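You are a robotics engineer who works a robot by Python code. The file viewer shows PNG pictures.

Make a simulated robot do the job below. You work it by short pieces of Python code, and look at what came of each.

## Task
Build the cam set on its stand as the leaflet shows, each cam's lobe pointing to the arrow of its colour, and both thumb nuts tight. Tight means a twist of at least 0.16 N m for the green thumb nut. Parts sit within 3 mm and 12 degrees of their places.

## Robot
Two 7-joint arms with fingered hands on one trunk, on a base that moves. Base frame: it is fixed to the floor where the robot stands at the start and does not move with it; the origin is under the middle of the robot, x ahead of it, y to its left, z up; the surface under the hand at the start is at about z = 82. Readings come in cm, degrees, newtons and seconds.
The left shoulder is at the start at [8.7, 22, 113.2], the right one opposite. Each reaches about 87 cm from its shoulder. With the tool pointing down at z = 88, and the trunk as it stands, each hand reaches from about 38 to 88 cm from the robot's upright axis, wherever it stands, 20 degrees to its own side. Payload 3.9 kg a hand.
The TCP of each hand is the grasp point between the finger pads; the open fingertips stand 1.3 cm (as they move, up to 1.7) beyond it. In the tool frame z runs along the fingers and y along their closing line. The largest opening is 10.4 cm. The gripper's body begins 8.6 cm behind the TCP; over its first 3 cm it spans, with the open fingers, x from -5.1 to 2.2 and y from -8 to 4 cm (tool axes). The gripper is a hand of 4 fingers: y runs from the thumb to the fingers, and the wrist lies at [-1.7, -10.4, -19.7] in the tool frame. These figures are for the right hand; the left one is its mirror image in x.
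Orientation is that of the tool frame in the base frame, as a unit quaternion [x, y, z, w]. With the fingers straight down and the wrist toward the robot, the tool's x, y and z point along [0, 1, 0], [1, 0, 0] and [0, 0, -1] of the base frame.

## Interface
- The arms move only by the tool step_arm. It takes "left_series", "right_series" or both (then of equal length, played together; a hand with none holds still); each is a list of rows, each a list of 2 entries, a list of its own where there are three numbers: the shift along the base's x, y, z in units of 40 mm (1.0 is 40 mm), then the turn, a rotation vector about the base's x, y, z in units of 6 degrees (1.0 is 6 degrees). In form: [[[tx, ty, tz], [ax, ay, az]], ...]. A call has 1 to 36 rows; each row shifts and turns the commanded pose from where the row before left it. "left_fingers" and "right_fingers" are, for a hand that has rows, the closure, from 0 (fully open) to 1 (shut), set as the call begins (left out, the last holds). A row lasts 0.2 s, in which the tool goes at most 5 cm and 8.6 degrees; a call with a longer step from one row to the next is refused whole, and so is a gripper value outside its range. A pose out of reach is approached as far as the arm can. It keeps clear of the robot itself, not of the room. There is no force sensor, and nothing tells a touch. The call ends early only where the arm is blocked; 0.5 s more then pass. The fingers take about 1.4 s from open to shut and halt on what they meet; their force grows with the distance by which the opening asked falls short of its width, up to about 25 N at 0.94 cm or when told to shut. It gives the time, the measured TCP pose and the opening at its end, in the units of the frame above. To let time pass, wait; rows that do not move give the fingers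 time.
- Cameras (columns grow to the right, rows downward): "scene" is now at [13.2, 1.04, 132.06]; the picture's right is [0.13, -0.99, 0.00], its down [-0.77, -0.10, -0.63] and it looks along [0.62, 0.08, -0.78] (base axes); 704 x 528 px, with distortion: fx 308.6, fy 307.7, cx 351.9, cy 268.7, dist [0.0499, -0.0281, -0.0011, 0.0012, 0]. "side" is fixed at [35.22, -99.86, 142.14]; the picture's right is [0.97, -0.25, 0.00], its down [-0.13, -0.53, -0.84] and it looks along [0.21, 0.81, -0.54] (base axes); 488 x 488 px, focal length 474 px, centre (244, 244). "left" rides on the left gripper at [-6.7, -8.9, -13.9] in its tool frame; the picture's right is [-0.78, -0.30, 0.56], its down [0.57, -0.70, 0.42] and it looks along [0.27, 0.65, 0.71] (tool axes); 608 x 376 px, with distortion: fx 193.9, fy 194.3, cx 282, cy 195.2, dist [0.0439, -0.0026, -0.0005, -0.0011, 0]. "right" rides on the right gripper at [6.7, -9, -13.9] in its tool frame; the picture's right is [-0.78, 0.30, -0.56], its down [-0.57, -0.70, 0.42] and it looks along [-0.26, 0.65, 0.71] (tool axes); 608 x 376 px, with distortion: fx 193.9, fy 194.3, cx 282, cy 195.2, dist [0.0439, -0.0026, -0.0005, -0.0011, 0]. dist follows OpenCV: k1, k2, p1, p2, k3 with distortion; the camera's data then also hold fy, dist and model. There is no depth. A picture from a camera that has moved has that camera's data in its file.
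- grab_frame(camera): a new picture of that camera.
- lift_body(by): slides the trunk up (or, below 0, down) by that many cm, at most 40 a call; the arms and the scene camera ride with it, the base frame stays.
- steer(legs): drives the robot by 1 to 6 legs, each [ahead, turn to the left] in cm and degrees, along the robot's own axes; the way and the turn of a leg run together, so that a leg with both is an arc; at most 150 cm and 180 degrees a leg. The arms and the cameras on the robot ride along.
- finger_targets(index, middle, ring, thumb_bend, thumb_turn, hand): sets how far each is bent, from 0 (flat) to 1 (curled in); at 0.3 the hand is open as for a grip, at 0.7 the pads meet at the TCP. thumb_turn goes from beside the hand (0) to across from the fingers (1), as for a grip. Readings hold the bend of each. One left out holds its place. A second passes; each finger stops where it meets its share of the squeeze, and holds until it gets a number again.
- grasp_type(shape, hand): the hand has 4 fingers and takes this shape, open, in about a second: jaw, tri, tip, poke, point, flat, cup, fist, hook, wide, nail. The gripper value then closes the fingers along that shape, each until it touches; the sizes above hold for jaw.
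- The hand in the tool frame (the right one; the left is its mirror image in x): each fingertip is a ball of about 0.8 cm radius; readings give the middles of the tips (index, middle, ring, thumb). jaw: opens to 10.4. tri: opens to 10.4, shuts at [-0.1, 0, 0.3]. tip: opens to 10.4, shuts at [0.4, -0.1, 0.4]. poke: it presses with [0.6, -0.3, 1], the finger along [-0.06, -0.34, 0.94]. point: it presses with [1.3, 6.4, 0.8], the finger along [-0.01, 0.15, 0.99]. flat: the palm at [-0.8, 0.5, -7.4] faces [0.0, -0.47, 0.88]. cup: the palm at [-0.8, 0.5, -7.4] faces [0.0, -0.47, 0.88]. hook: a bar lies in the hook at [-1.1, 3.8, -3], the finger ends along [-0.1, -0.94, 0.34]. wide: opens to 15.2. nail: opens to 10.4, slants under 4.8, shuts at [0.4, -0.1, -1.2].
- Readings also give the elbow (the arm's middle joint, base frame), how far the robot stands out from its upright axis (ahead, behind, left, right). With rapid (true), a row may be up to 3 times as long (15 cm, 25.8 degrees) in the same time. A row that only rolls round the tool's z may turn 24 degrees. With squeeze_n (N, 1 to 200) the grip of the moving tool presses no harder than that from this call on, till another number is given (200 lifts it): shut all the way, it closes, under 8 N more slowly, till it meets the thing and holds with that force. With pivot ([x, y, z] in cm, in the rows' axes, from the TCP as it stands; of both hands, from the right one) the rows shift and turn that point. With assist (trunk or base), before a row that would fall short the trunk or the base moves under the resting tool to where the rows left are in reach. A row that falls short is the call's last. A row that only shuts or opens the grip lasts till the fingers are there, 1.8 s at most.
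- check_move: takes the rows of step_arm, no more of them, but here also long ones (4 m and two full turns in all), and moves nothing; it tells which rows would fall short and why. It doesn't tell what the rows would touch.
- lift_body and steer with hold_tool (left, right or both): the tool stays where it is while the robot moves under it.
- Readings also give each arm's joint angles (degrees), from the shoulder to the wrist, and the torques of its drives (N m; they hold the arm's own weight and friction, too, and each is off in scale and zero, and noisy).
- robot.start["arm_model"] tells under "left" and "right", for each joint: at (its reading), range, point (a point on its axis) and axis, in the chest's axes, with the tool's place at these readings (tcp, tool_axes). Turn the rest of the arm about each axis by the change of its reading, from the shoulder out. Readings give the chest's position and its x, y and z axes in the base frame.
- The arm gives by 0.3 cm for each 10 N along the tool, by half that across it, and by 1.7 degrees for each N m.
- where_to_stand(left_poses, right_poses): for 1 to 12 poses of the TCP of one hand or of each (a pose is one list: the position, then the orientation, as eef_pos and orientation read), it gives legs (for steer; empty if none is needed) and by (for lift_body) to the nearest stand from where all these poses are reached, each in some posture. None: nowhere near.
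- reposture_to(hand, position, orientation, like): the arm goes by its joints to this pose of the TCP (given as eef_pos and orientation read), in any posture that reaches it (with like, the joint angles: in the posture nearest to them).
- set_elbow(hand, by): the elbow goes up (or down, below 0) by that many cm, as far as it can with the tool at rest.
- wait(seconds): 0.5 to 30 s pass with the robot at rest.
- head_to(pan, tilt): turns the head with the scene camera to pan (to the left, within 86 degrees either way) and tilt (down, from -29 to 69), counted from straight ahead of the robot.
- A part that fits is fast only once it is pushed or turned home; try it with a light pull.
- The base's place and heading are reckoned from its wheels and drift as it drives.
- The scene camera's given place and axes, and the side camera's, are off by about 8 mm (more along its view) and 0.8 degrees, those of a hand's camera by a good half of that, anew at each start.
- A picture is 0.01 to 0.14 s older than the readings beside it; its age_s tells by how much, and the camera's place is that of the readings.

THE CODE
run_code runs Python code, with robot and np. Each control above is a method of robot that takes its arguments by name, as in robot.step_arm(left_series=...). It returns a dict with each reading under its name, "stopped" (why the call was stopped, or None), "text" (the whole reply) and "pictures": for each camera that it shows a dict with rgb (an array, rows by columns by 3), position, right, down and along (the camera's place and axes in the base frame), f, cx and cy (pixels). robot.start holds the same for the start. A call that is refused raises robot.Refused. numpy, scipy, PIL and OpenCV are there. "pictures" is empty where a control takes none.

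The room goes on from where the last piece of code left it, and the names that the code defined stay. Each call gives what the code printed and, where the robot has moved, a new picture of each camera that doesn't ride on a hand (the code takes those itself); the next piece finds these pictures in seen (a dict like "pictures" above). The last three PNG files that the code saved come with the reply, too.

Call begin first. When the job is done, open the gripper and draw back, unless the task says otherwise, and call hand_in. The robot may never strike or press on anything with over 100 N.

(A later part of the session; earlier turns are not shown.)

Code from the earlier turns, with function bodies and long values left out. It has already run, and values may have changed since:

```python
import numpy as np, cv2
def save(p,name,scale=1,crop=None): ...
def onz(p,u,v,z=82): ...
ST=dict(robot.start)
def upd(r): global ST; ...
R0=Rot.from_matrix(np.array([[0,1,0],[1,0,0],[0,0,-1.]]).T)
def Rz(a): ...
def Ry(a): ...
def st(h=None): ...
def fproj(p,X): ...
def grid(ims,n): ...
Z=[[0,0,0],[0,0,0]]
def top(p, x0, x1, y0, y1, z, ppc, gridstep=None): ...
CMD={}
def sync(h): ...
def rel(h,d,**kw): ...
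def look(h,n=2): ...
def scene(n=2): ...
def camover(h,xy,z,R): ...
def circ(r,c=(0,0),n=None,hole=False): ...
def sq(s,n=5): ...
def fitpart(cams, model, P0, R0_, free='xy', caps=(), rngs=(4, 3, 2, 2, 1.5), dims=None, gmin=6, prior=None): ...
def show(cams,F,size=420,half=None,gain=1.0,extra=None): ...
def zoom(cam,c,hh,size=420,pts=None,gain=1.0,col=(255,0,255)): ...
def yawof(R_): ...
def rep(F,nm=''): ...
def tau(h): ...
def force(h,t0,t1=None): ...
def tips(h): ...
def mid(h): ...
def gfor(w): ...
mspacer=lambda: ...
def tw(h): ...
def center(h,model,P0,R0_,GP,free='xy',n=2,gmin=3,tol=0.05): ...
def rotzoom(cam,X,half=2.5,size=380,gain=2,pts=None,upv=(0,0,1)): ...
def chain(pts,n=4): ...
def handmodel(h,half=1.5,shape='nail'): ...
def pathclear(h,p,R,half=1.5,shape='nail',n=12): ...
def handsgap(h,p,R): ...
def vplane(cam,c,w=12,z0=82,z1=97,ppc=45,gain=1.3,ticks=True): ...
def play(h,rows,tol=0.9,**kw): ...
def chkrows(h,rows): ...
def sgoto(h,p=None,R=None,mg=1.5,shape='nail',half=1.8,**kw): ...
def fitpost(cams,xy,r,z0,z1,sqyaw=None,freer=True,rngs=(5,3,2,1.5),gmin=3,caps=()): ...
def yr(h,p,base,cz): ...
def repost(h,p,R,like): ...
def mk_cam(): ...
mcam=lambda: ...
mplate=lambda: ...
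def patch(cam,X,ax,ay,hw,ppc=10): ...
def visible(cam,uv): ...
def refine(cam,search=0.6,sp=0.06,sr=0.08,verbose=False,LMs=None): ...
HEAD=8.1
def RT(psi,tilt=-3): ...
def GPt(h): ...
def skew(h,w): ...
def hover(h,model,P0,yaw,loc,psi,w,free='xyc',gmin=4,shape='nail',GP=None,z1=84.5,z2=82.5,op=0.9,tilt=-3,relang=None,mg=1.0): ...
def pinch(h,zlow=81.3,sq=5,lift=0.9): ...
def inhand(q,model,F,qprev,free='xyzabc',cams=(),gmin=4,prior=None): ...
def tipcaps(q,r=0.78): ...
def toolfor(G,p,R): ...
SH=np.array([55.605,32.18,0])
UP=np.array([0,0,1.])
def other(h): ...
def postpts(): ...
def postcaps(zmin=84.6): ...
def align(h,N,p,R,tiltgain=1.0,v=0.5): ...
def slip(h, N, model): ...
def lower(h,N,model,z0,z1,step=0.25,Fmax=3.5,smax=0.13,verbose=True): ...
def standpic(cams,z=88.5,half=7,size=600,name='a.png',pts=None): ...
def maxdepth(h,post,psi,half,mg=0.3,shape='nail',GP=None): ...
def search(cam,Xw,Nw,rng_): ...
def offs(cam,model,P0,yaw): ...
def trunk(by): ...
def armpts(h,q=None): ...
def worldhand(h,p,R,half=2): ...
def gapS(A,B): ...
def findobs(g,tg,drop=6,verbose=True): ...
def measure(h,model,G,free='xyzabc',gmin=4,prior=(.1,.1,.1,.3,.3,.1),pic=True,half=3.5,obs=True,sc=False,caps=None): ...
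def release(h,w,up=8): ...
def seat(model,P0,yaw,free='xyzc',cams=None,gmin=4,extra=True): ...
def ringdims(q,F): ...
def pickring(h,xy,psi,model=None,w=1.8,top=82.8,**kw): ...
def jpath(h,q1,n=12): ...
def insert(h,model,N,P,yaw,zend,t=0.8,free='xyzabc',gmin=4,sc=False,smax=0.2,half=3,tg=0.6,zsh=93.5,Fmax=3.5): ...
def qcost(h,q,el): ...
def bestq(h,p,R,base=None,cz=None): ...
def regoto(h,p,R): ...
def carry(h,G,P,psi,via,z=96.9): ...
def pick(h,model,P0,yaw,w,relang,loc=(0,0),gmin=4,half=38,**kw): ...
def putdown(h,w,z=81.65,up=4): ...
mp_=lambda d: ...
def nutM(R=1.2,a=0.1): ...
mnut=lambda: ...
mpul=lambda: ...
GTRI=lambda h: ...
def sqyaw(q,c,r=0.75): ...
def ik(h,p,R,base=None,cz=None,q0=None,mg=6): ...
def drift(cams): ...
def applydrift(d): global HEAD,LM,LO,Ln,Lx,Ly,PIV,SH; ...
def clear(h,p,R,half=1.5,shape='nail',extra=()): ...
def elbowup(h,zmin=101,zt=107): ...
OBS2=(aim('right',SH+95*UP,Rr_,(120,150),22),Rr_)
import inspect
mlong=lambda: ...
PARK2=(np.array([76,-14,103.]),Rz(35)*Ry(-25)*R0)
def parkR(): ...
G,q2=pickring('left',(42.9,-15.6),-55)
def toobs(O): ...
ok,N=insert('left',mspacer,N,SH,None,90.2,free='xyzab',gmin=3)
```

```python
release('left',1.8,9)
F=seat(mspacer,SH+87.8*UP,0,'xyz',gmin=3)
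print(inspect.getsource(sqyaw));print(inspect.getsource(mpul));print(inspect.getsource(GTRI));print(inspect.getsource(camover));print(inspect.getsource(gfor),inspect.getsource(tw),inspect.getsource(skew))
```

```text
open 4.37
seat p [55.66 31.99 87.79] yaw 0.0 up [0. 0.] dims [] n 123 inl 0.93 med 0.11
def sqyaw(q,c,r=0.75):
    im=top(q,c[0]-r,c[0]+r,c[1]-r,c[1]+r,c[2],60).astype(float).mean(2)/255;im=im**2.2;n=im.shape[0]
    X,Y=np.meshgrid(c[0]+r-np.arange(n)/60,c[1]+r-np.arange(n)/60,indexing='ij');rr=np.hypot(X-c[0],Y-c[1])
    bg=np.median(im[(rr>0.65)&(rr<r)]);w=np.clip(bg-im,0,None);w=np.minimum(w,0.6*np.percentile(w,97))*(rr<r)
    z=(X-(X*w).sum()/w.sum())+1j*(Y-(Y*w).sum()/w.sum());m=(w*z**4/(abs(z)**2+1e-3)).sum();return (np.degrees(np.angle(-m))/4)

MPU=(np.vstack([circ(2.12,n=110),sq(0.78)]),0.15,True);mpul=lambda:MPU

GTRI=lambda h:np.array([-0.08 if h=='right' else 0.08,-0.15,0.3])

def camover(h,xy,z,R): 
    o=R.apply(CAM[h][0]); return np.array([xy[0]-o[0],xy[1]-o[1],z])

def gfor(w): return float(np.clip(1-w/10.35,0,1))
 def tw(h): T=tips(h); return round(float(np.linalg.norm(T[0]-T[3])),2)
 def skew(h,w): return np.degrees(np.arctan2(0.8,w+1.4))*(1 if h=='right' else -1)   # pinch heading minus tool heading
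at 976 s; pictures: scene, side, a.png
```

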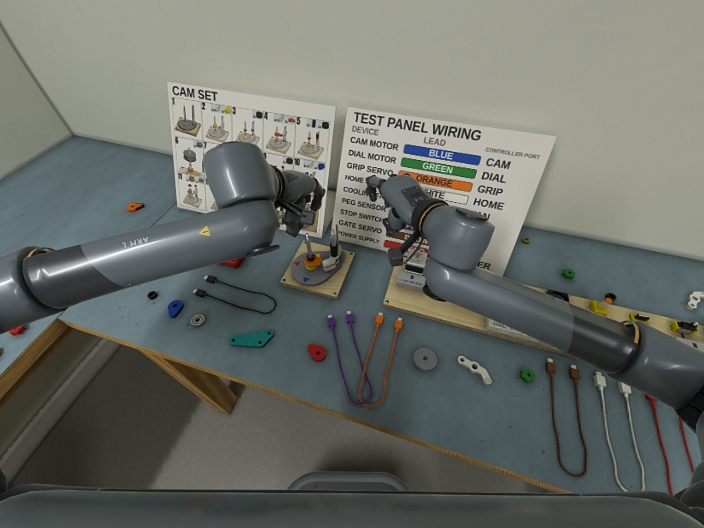

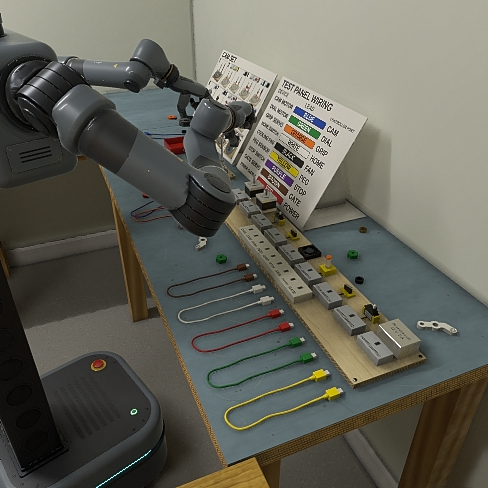

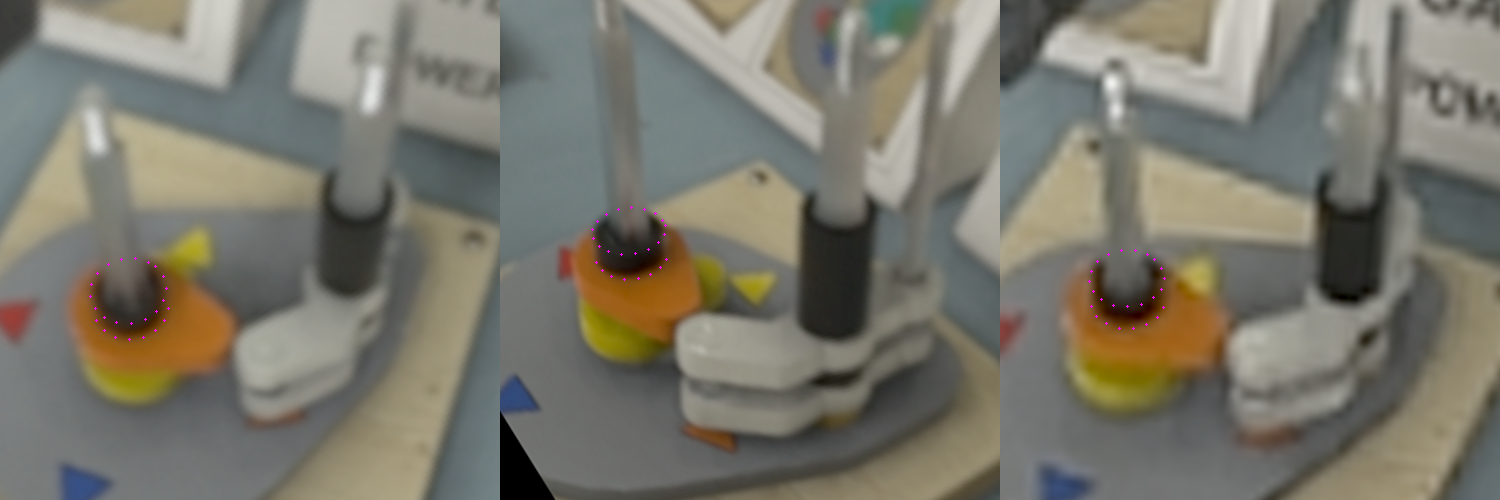

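```python
for ps in(0,20,35,50,70): print(ps,clear('left',SH+89.4*UP,RT(ps,0),3.4,'tri'))
parkR()
sgoto('left',[52,20,100],RT(-20),v=2.5);sgoto('left',[46.5,4,92],RT(-55,0),v=2.5)
upd(robot.grasp_type(shape='tri',hand='left'))
q,F=hover('left',mpul,[46.0,2.04,83.5],3.4,(0,0),-60,4.24,free='xyc',gmin=3,shape='tri',GP=GTRI('left'),z1=86.5,z2=85.3,op=1.6,tilt=0)
print(sqyaw(q,F['p']),q['tips']);st()
save(grid([zoom(q,fproj(q,F['p']),45,500,gain=1.7)]+show([q],F,500,45,1.7),2),'a.png')
```

```text
0 {'leaf': 9.02, 'shaft': 1.8, 'piv': 1.85, 'guide': 1.53, 'low': 88.28, 'wall': 24.89}
20 {'leaf': 9.04, 'shaft': 1.8, 'piv': 3.23, 'guide': 3.28, 'low': 88.28, 'wall': 24.85}
35 {'leaf': 9.13, 'shaft': 1.8, 'piv': 3.9, 'guide': 4.59, 'low': 88.28, 'wall': 25.0}
50 {'leaf': 9.49, 'shaft': 1.8, 'piv': 4.05, 'guide': 5.54, 'low': 88.28, 'wall': 25.51}
70 {'leaf': 10.24, 'shaft': 1.8, 'piv': 3.32, 'guide': 5.9, 'low': 88.28, 'wall': 26.68}
hover p [46.19  1.86 83.5 ] yaw 3.4 up [0. 0.] dims [] n 145 inl 0.94 med 0.19
centred [ 0.01  0.08 -0.  ] p [46.14  1.83 83.5 ] yaw 6.2 up [0. 0.] dims [] n 134 inl 0.78 med 0.24
4.639341745095113 [[-1.02  3.65  0.39]
 [ 1.1   3.86  0.35]
 [ 3.09 -0.73 -5.35]
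 [ 0.   -3.8   0.33]]
left [46.16  1.62 85.27] [ 0.97  0.26 -0.   -0.  ] w 5.89 q [53.7, 30.6, -79.3, 119.9, 47.4, -54.6, 15.8] elb [24.17, 41.73, 105.38]
right [ 76.04 -13.83 102.83] [0.45 0.86 0.19 0.1 ] w 3.84 q [-57.7, 100.3, 33.8, 115.8, 26.5, -6.2, 69.8] elb [34.09, -43.55, 125.82]
base [8.07, 0.52, 25.1] chest [8.02, -0.04, 119.38] t 990.1
Traceback (most recent call last):
  File "code138", line 7, in <module>
    save(grid([zoom(q,fproj(q,F['p']),45,500,gain=1.7)]+show([q],F,500,45,1.7),2),'a.png')
               ~~~~^^^^^^^^^^^^^^^^^^^^^^^^^^^^^^^^^^^
  File "code26", line 80, in zoom
    s=size/(2*hh);A=np.array([[s,0,size/2-s*c[0]],[0,s,size/2-s*c[1]]]);im=cv2.warpAffine(cam['rgb'],A,(size,size),flags=cv2.INTER_CUBIC)
                                                                ~^^^
IndexError: index 1 is out of bounds for axis 0 with size 1
at 990 s; pictures: scene, side
```

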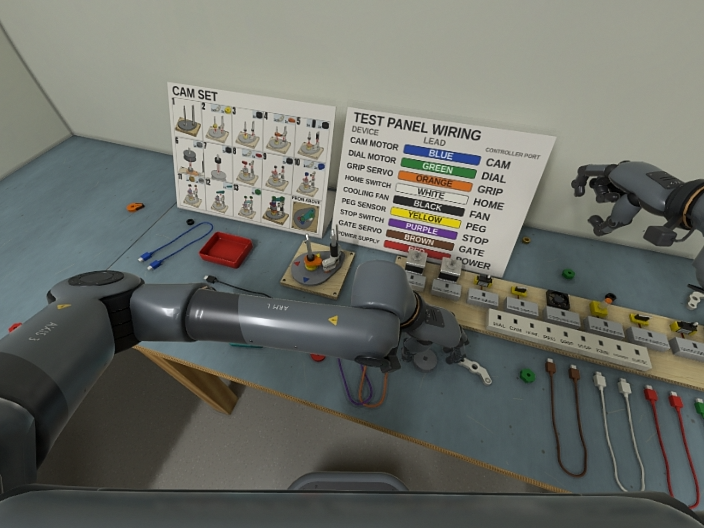

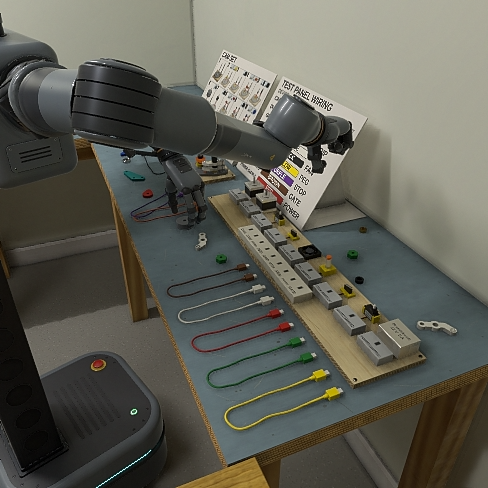

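```python
h='left';t0=tau(h);rel(h,[0,0,83.45-CMD[h][0][2]],v=0.4);print(force(h,t0))
q0=look(h,3);F=fitpart([q0],mpul,F['p'],Rz(4),'xyc',caps=tipcaps(q0),gmin=3,rngs=(3,2,1.5));rep(F);print(sqyaw(q0,F['p']),q0['tR'].inv().apply(F['p']-q0['tp']))
c=F['p']
save(grid([zoom(q0,fproj(q0,F['p'])[0],50,500,gain=1.7)]+show([q0],F,500,50,1.7)+[cv2.resize(top(q0,c[0]-1.2,c[0]+1.2,c[1]-1.2,c[1]+1.2,c[2],100),(500,500))],3),'a.png')
```

```text
[0.14 0.89 0.14]
 p [46.11  1.93 83.5 ] yaw 4.3 up [0. 0.] dims [] n 137 inl 0.86 med 0.13
7.582342470053486 [ 0.09 -0.29 -0.12]
at 991 s; pictures: scene, side, a.png
```

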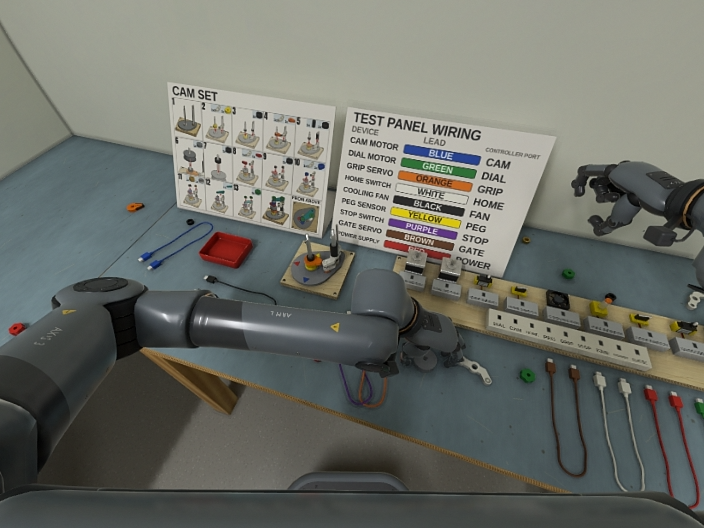

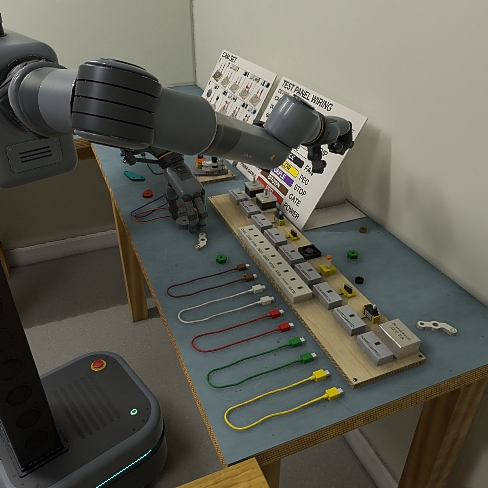

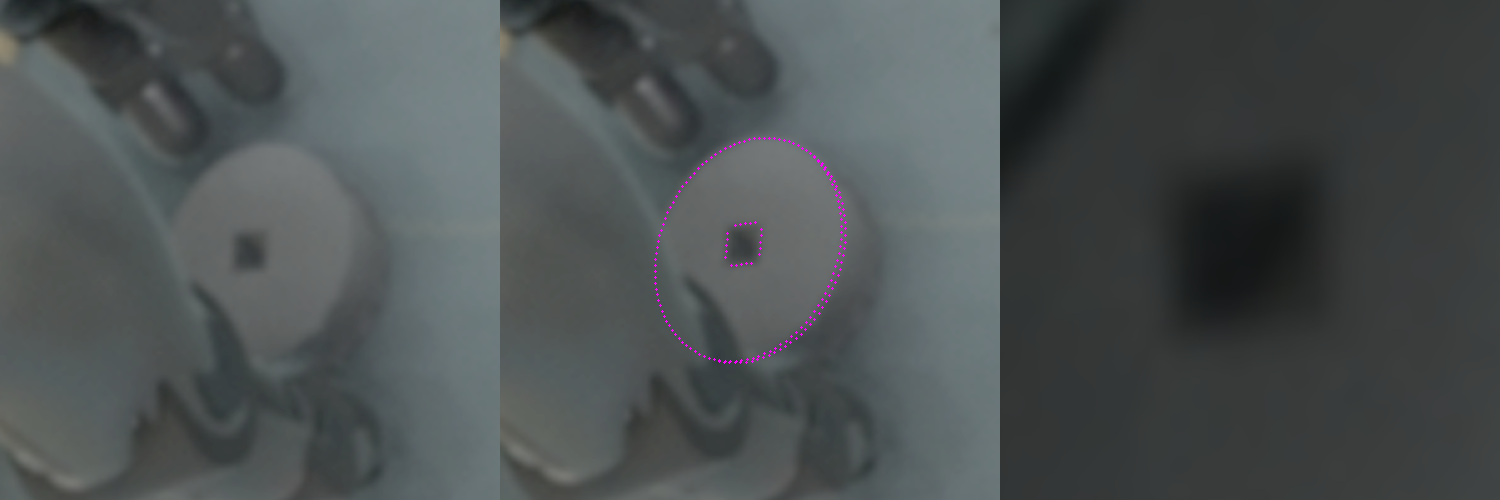

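```python
play(h,[Z],g=1,squeeze_n=6);upd(robot.wait(seconds=0.8));q1=look(h,3);print(q1['tips'])
rel(h,[0,0,1.0],v=0.6,quiet=True);upd(robot.wait(seconds=1.0));q2=look(h,3);print(q2['tips'])
G=inhand(q2,mpul,F,q0,'xyzabc',gmin=3,prior=[.5,.5,8,.5,.5,.1]);rep(G);print(G['tpos'],sqyaw(q2,G['p']))
c=G['p']
save(grid([zoom(x,fproj(q0,F['p'])[0],50,380,gain=1.7) for x in(q1,q2)]+show([q2],G,380,50,1.7)+[cv2.resize(top(q2,c[0]-1.2,c[0]+1.2,c[1]-1.2,c[1]+1.2,c[2],100),(380,380))*2],4),'a.png')
```

```text
[[-0.85  2.37  0.39]
 [ 1.13  2.4   0.39]
 [ 3.07 -0.64 -6.24]
 [ 0.05 -2.68  0.27]]
[[-0.85  2.37  0.39]
 [ 1.13  2.4   0.39]
 [ 2.98 -0.47 -6.39]
 [ 0.05 -2.68  0.27]]
 p [45.82  1.73 84.55] yaw -28.8 up [-0.26  0.32] dims [] n 41 inl 0.90 med 0.12
[-0.25 -0.31 -0.11] 8.105493319743958
at 995 s; pictures: scene, side, a.png
```

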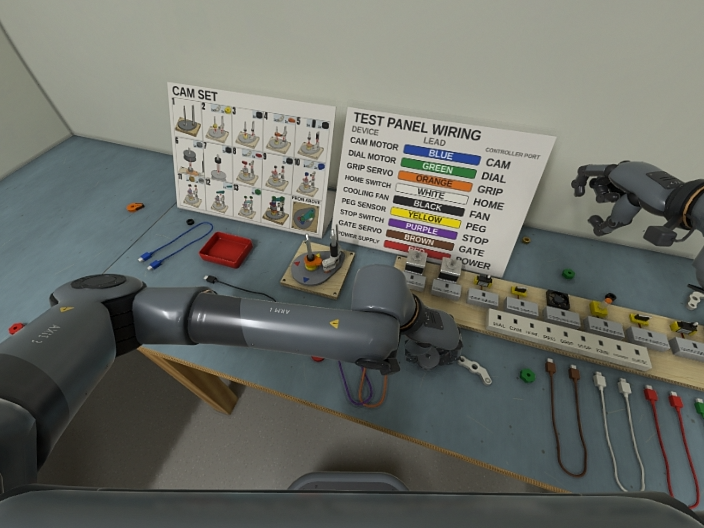

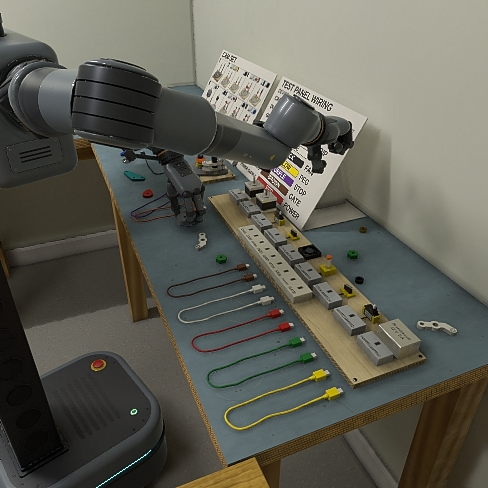

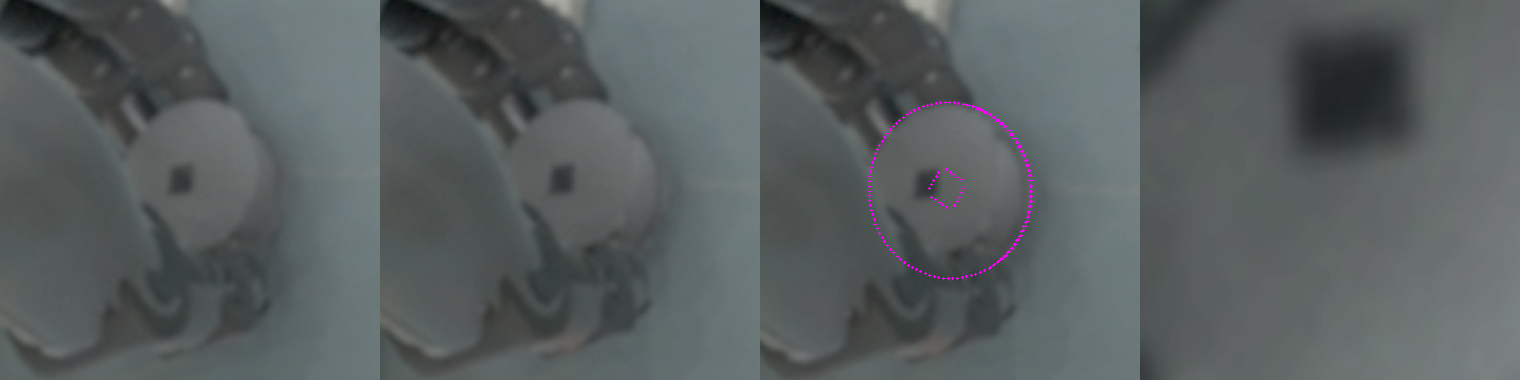

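```python
sc=refine(scene(3))
for z in(84.4,84.6,84.8):
    P0=onz(q2,np.array(fproj(q2,np.array([45.82+0.62,1.73-0.15,84.55]))[0]),z)
    G=fitpart([q2],mpul,np.ravel(P0),Rz(5),'xyc',gmin=2,rngs=(2,1.5,1.5));rep(G);print(q2['tR'].inv().apply(G['p']-q2['tp']),sqyaw(q2,G['p']))
G=fitpart([q2,sc],mpul,G['p'],Rz(5),'xyzc',gmin=2,rngs=(2,1.5,1.5));rep(G);print(q2['tR'].inv().apply(G['p']-q2['tp']),sqyaw(q2,G['p']))
save(grid(show([q2],G,500,40,1.7)+show([sc],G,500,25,1.7)+[zoom(sc,fproj(sc,G['p'])[0],25,500,gain=1.7)],3),'a.png')
```

```text
Traceback (most recent call last):
  File "code141", line 3, in <module>
    P0=onz(q2,np.array(fproj(q2,np.array([45.82+0.62,1.73-0.15,84.55]))[0]),z)
  File "code2", line 13, in onz
    o,r=ray(p,u,v); return o+r*(z-o[2])/r[2]
        ~~~^^^^^^^
  File "code2", line 10, in ray
    K,d=Kd(p); n=cv2.undistortPoints(np.array([[[u,v]]],float),K,d)[0,0]
                                     ~~~~~~~~^^^^^^^^^^^^^^^^^
ValueError: setting an array element with a sequence. The requested array has an inhomogeneous shape after 3 dimensions. The detected shape was (1, 1, 2) + inhomogeneous part.
at 995 s; pictures: none, as the robot has not moved
```

```python
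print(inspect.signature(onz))
uv=fproj(q2,np.array([45.82+0.62,1.73-0.15,84.55]))[0]
for z in(84.4,84.6,84.8):
    P0=onz(q2,uv[0],uv[1],z)
    G=fitpart([q2],mpul,np.ravel(P0),Rz(5),'xyc',gmin=2,rngs=(2,1.5,1.5));rep(G);print(q2['tR'].inv().apply(G['p']-q2['tp']),sqyaw(q2,G['p']))
G=fitpart([q2,sc],mpul,G['p'],Rz(5),'xyzc',gmin=2,rngs=(2,1.5,1.5));rep(G);print(q2['tR'].inv().apply(G['p']-q2['tp']),sqyaw(q2,G['p']))
save(grid(show([q2],G,500,40,1.7)+show([sc],G,500,25,1.7)+[zoom(sc,fproj(sc,G['p'])[0],25,500,gain=1.7)],3),'a.png')
```

```text
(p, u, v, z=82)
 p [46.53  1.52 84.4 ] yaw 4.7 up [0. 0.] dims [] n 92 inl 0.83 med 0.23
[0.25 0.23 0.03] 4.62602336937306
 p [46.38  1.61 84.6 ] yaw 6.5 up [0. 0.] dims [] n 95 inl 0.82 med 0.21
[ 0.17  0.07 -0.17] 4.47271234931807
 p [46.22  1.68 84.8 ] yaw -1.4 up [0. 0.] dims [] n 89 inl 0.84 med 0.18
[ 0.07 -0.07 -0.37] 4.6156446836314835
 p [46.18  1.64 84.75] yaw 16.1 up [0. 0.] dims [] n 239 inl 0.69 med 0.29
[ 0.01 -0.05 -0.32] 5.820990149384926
at 995 s; pictures: a.png
```

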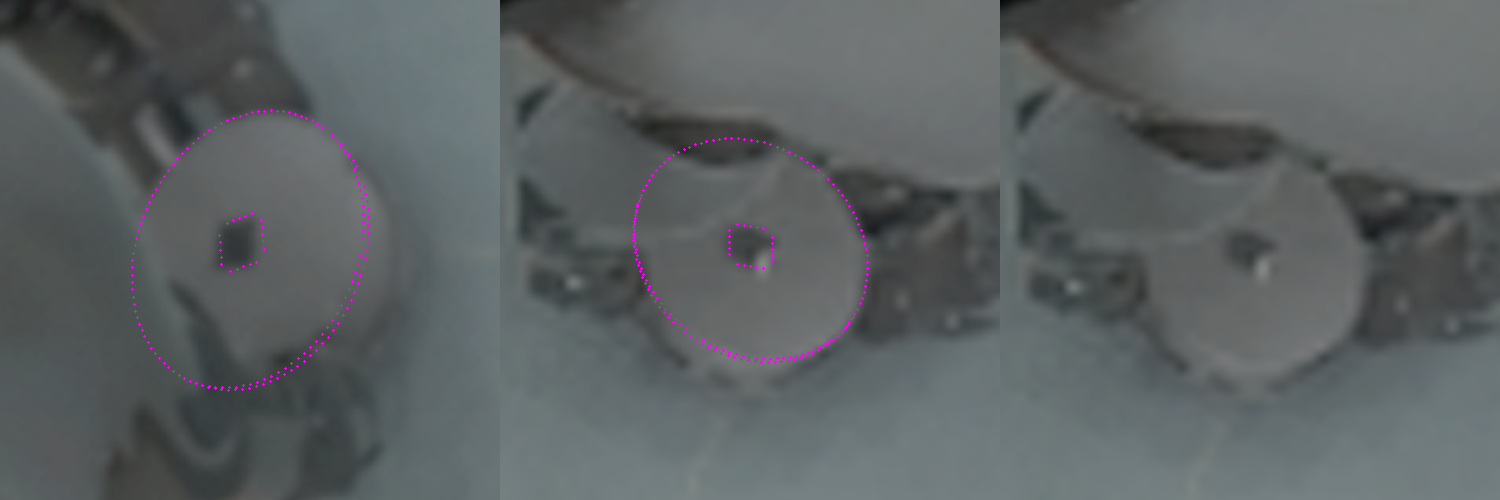

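```python
MP2=(np.vstack([circ(2.12,n=110),sq(0.78)]),1.55,True);mpul2=lambda:MP2
G['tpos']=np.array([0.05,-0.07,-0.35]);G['tR']=q2['tR'].inv()*Rz(4.5)
rel('left',[0,0,4],v=1)
pt,Rt=toolfor(G,SH+97.6*UP,Rz(HEAD+90));print(pt,yawof(Rt*R0.inv()))
for p,ps in [([49,12,91],-35),([50,20,100],0)]: sgoto('left',p,RT(ps,0),v=1.5,w=5,shape='tri',half=2.6)
sgoto('left',pt+[0,0,1.2],Rt,v=1.5,w=5,shape='tri',half=2.6,mg=.5);sgoto('left',pt,Rt,v=1,shape='tri',half=2.6,mg=.2);st();print(tips('left'))
o=findobs('right',SH+96*UP);print(o[0],handsgap('right',*OBS2))
```

```text
[55.76 32.03 97.25] 33.57085781873556
left [55.78 32.1  97.3 ] [ 0.47  0.88 -0.    0.  ] w 3.4 q [51.5, 49.3, -56.0, 120.0, 34.4, -91.2, 79.7] elb [18.3, 48.34, 109.77]
right [ 76.03 -13.83 102.82] [0.45 0.86 0.19 0.1 ] w 3.84 q [-57.0, 100.2, 33.1, 115.8, 26.1, -6.2, 70.0] elb [34.09, -43.55, 125.82]
base [8.07, 0.52, 25.1] chest [7.97, -0.06, 119.4] t 1004.2
[[-0.85  2.37  0.39]
 [ 1.19  2.31  0.47]
 [ 3.01 -0.32 -6.53]
 [ 0.05 -2.72  0.34]]
[(60, -35, 21, np.float64(1.0), 31, np.float64(4.8)), (40, -35, 21, np.float64(1.0), 30, np.float64(4.0)), (60, -35, 25, np.float64(1.0), 31, np.float64(8.3))]
[67.39 23.01 98.64] 7.467307602140772
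at 1004 s; pictures: scene, side
```

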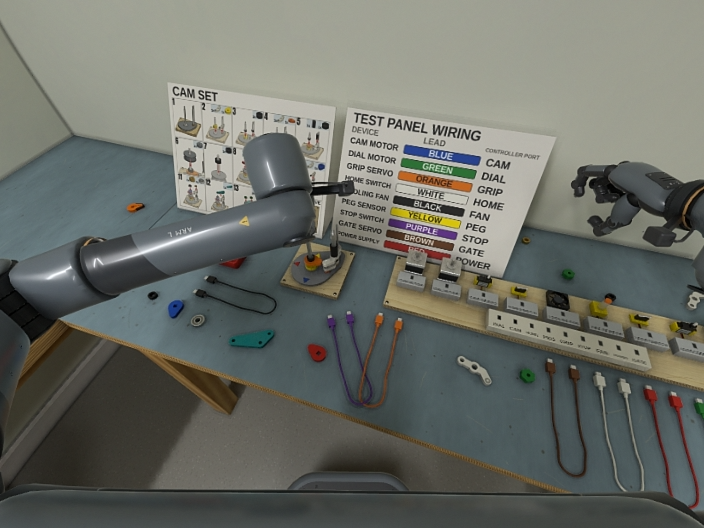

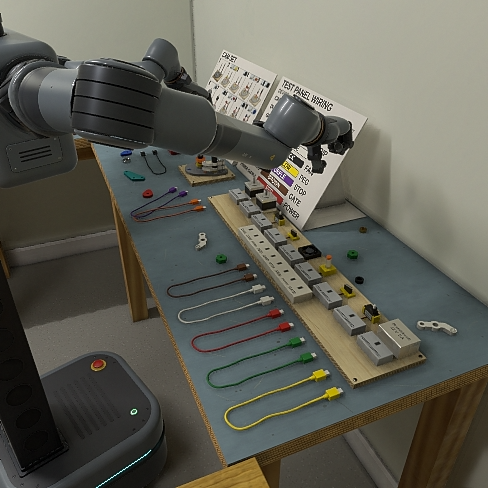

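```python
toobs(o)
N=measure('left',mpul2,G,'xyzab',2,prior=(.1,.1,.1,.3,.3),half=4)
print(sqyaw(N['q'],N['p']))
```

```text
elbow right [43.12, -24.6, 99.07] -> [46.75, -27.31, 103.45] [-0.    0.13  0.08]
lm[34, 31] p [55.68 32.24 97.57] yaw 97.7 up [0.03 0.02] dims [] n 240 inl 0.78 med 0.16
   tpos [ 0.13 -0.02 -0.32] cmd err [-0.    0.09 -0.01] gap 5.17
9.288163110825074
at 1012 s; pictures: scene, side, a.png
```

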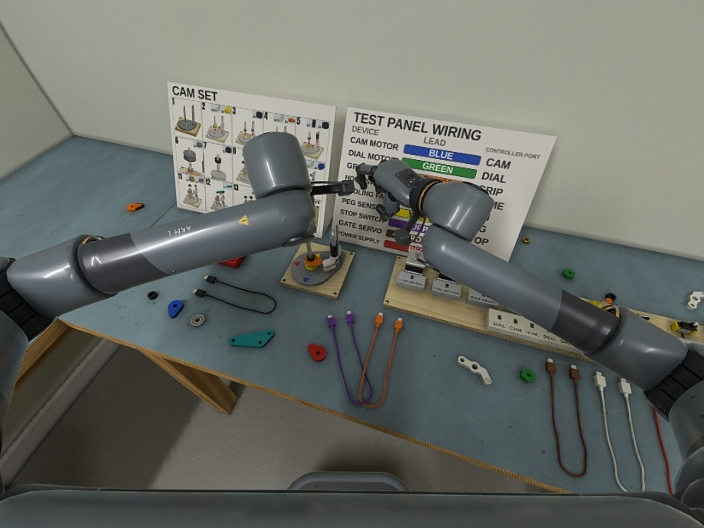

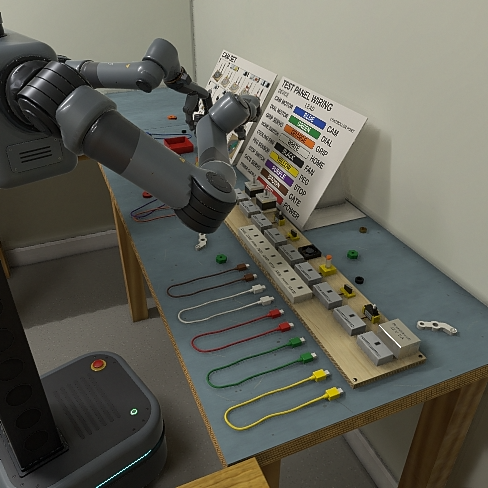

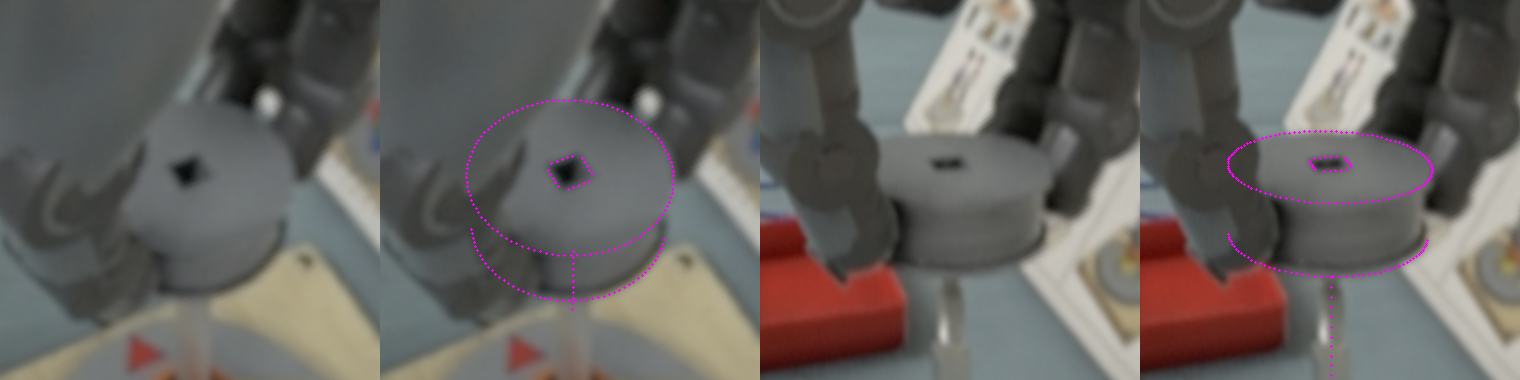

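```python
ok,N=insert('left',mpul2,N,SH,HEAD+90,92.4,t=1.55,free='xyzab',gmin=2,tg=0.8,half=4,Fmax=4)
print(sqyaw(N['q'],N['p']))
```

```text
lm[36, 31] p [55.66 32.07 96.9 ] yaw 98.2 up [ 0.01 -0.  ] dims [] n 258 inl 0.80 med 0.16
   tpos [ 0.14 -0.01 -0.3 ] cmd err [-0.02  0.11  0.01] gap 5.17
lm[35, 30] p [55.68 32.09 95.09] yaw 97.8 up [-0.05  0.03] dims [] n 231 inl 0.81 med 0.18
   tpos [ 0.12 -0.05 -0.27] cmd err [ 0.01  0.21 -0.02] gap 4.99
lm[36, 26] p [55.67 31.97 92.59] yaw 97.9 up [ 0.01 -0.01] dims [] n 197 inl 0.84 med 0.18
   tpos [ 0.1  -0.05 -0.38] cmd err [-0.01  0.15  0.08] gap 5.03
ok True z 92.4
17.727226867937574
at 1024 s; pictures: scene, side, a.png
```

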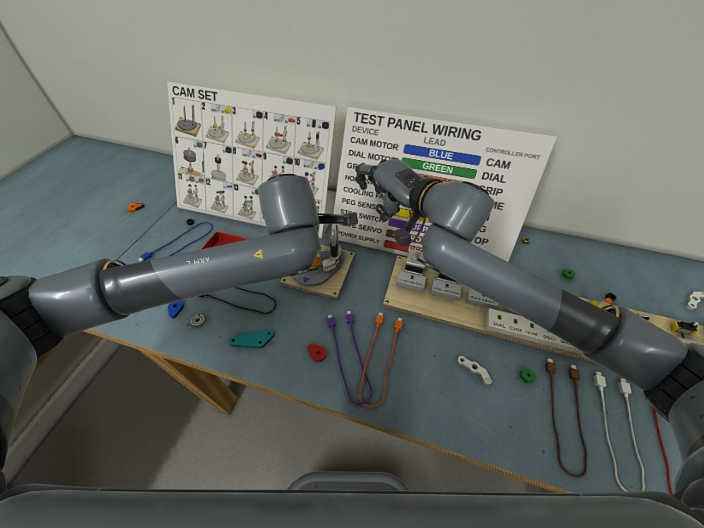

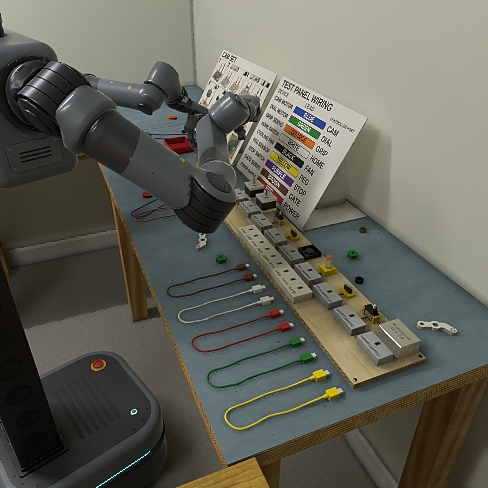

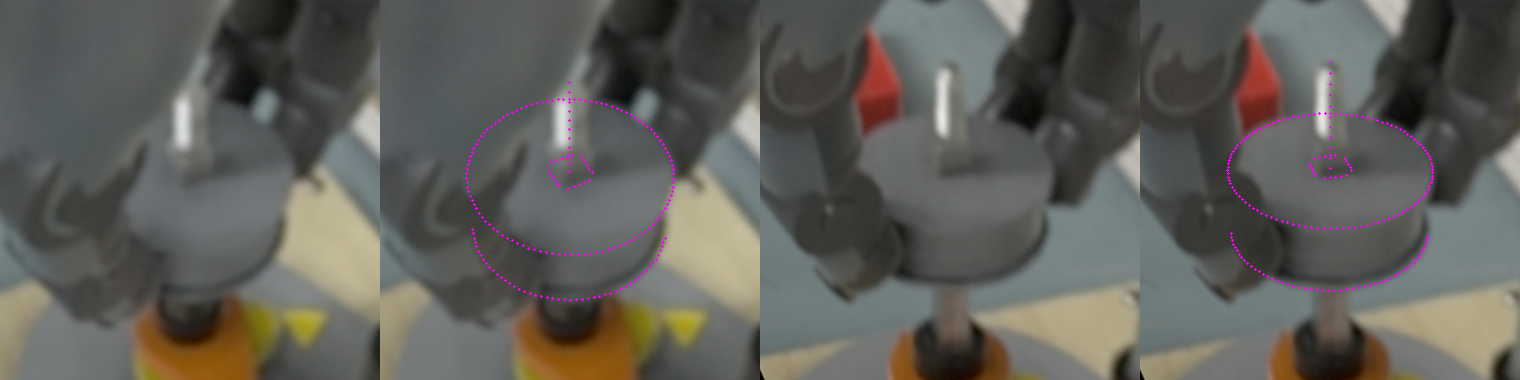

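```python
print(handsgap('left',CMD['left'][0]-2.3*UP,CMD['left'][1]))
rel('right',[0,-2,0],v=1)
ok,z=lower('left',N,mpul2,92.4,90.1,0.5,Fmax=4,smax=.25)
play('left',[Z],g=gfor(4.24+1.2));upd(robot.wait(seconds=0.8));print(tips('left'));rel('left',[0,0,9.5],v=1.2)
F=seat(mpul2,SH+89.4*UP,HEAD,'xyz',gmin=2)
```

```text
4.0922065525060045
91.90 [0. 0. 0.] slip 0.00 inl 0.83
91.40 [-0.4 -0.1  0.5] slip 0.01 inl 0.79
90.90 [-0.1 -0.5 -0. ] slip 0.01 inl 0.82
90.40 [ 0.6 -0.1 -0.4] slip 0.02 inl 0.86
90.10 [ 1.4 -0.4 -0.7] slip 0.07 inl 0.82
[[-1.01  3.5   0.38]
 [ 1.1   3.55  0.4 ]
 [ 2.97 -0.68 -5.37]
 [-0.01 -3.65  0.3 ]]
seat p [55.67 32.02 89.37] yaw 7.9 up [0. 0.] dims [] n 424 inl 0.76 med 0.17
at 1032 s; pictures: scene, side, a.png
```

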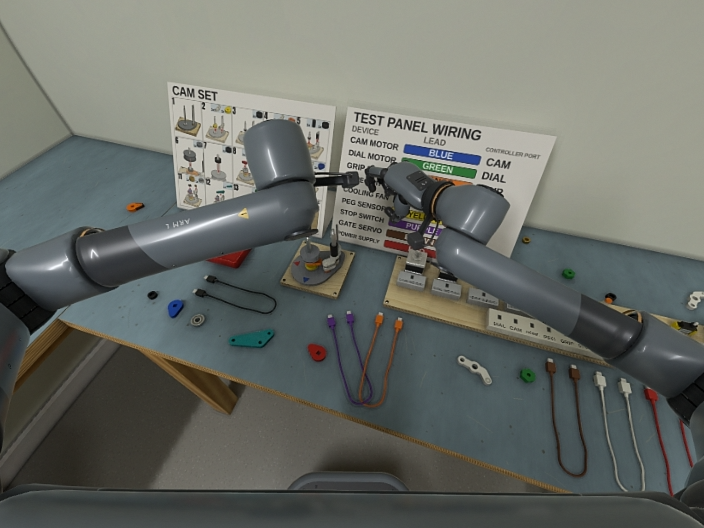

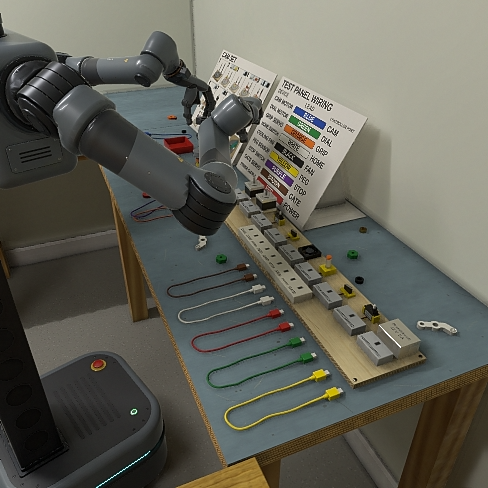

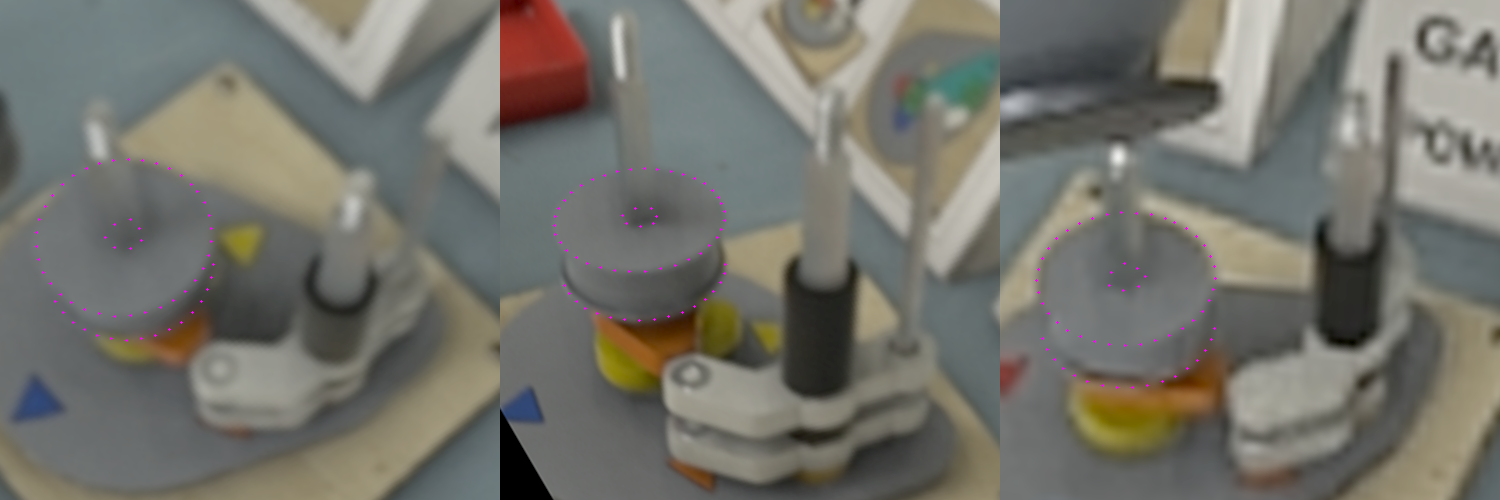

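```python
upd(robot.grasp_type(shape='nail',hand='left'));play('left',[Z],g=gfor(2.7),squeeze_n=200)
for nm,xy in [('sp1',(34.6,60)),('sp2',(55.8,69.3))]:
    for ps in(-20,0,25,50,75):
        p=np.array([*xy,81.4]);b=bestq('left',p,RT(ps));print(nm,ps,b and (round(b[0],2),b[1].round(),b[2].round()),clear('left',p,RT(ps)))
sc=refine(scene(3));save(cv2.resize(top(sc,28,68,40,80,82.5,20),(900,900)),'a.png')
```

```text
sp1 -20 (np.float64(0.38), array([ -4.,  72.,  -8.,  98.,  99., -51., -48.]), array([  9.,  50., 110.])) {'leaf': 20.31, 'shaft': 28.82, 'piv': 34.18, 'guide': 35.58, 'low': 81.86, 'wall': 42.38}
sp1 0 (np.float64(0.33), array([-13.,  63.,  -1., 107.,  73., -46., -18.]), array([  5.,  48., 106.])) {'leaf': 19.75, 'shaft': 29.82, 'piv': 35.15, 'guide': 36.45, 'low': 81.86, 'wall': 42.51}
sp1 25 (np.float64(0.3), array([-16.,  60.,  -5., 113.,  39., -45.,  26.]), array([  3.,  47., 105.])) {'leaf': 19.39, 'shaft': 29.95, 'piv': 35.09, 'guide': 37.17, 'low': 81.86, 'wall': 42.15}
sp1 50 (np.float64(0.29), array([-10.,  73., -22., 115.,  18., -52.,  76.]), array([  6.,  50., 110.])) {'leaf': 19.85, 'shaft': 24.76, 'piv': 29.97, 'guide': 31.99, 'low': 81.86, 'wall': 42.75}
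sp1 75 (np.float64(0.24), array([  1.,  71., -32., 115.,  16., -74.,  99.]), array([ 10.,  49., 108.])) {'leaf': 20.89, 'shaft': 20.93, 'piv': 26.27, 'guide': 28.08, 'low': 81.86, 'wall': 43.7}
sp2 -20 None {'leaf': 1.18, 'shaft': 33.3, 'piv': 37.19, 'guide': 37.12, 'low': 81.86, 'wall': 20.11}
sp2 0 (np.float64(0.06), array([ 50.,  42., -28.,  37.,  80., -51., -42.]), array([ 31.,  37., 109.])) {'leaf': 0.61, 'shaft': 29.46, 'piv': 34.53, 'guide': 35.45, 'low': 81.86, 'wall': 20.24}
sp2 25 (np.float64(0.02), array([ 38.,  44., -29.,  58.,  50., -45.,   8.]), array([ 27.,  39., 105.])) {'leaf': 0.25, 'shaft': 24.8, 'piv': 29.72, 'guide': 30.5, 'low': 81.86, 'wall': 19.88}
sp2 50 (np.float64(0.12), array([ 40.,  46., -42.,  61.,  31., -50.,  53.]), array([ 27.,  39., 106.])) {'leaf': 0.71, 'shaft': 22.28, 'piv': 26.78, 'guide': 27.24, 'low': 81.86, 'wall': 20.49}
sp2 75 (np.float64(0.21), array([ 46.,  41., -47.,  54.,  22., -64.,  79.]), array([ 29.,  36., 106.])) {'leaf': 1.75, 'shaft': 22.17, 'piv': 26.85, 'guide': 26.91, 'low': 81.86, 'wall': 21.44}
at 1035 s; pictures: scene, side, a.png
```

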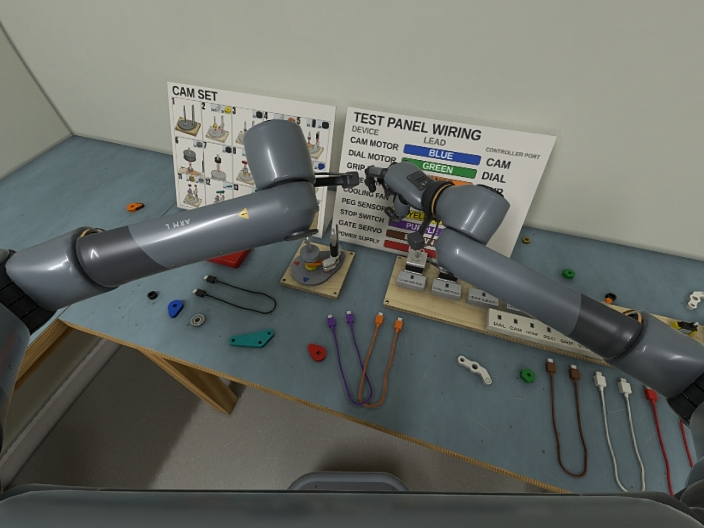

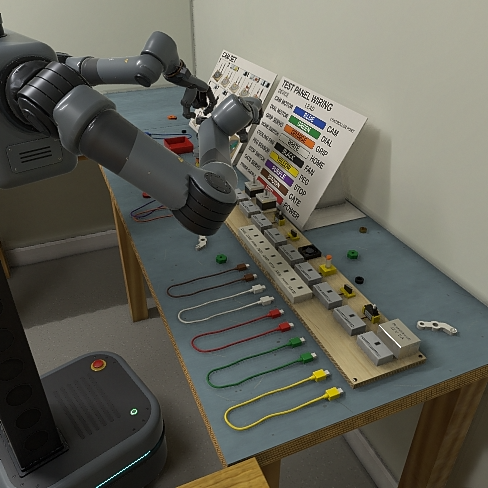

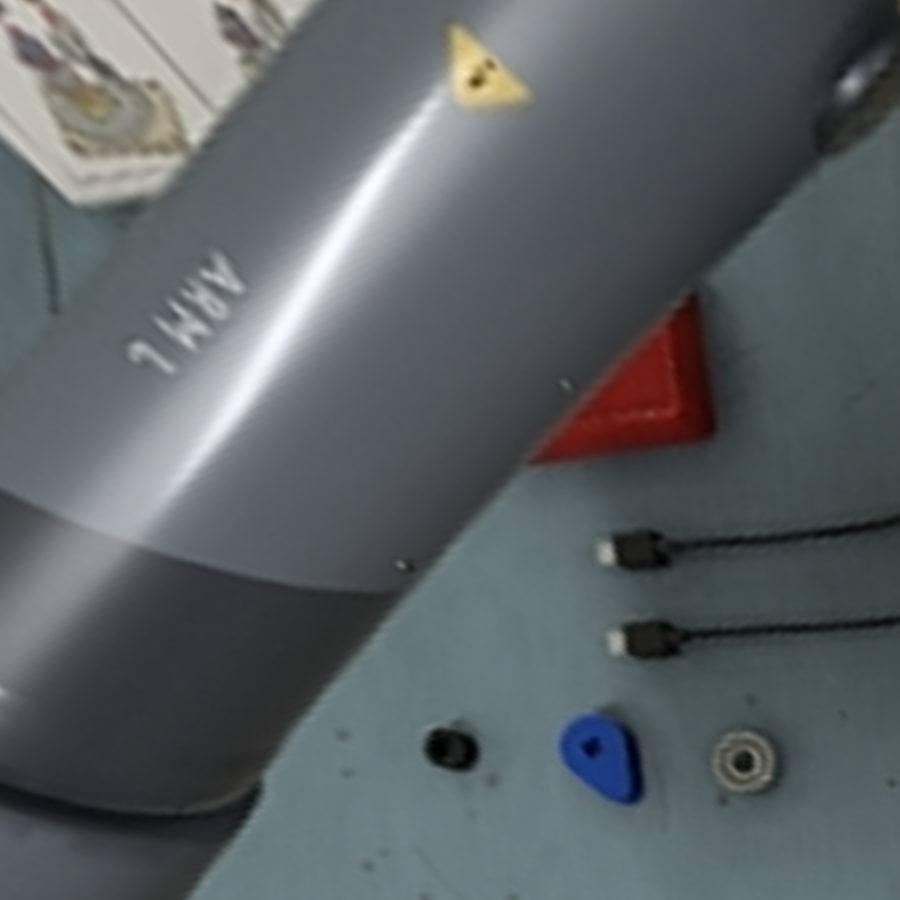

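```python
sgoto('left',[48,42,99],RT(20),v=2.5);sgoto('left',[36,59,89],RT(10),v=2.5);st()
G,q2=pickring('left',(34.6,60),10)
```

```text
left [35.9  59.17 89.08] [0.64 0.77 0.02 0.02] w 2.71 q [6.4, 106.9, -38.9, 119.4, 65.8, -15.2, 30.9] elb [-4.42, 50.02, 126.12]
right [67.39 21.15 98.65] [0.25 0.92 0.29 0.08] w 3.84 q [29.5, 52.0, -44.5, 114.7, 16.0, -29.2, 44.1] elb [46.22, -29.08, 104.25]
base [8.07, 0.52, 25.1] chest [8.03, 0.06, 119.35] t 1038.9
hover p [34.67 60.03 82.8 ] yaw 0.0 up [0. 0.] dims [] n 50 inl 0.96 med 0.11
centred [-0.    0.01 -0.  ] p [34.76 59.98 82.8 ] yaw 0.0 up [0. 0.] dims [] n 45 inl 1.00 med 0.05
ring R,t [0.88 0.83]
touch [-5.5 -2.2 12.1] z 81.7
tip gap 2.99 3.01
 p [34.57 60.34 83.24] yaw 0.0 up [-0.  0.] dims [] n 29 inl 0.93 med 0.10
[-0.18 -0.27 -1.11] [[-0.73, 1.1, -1.04], [-0.04, -1.81, -1.38]]
at 1049 s; pictures: scene, side, a.png
```

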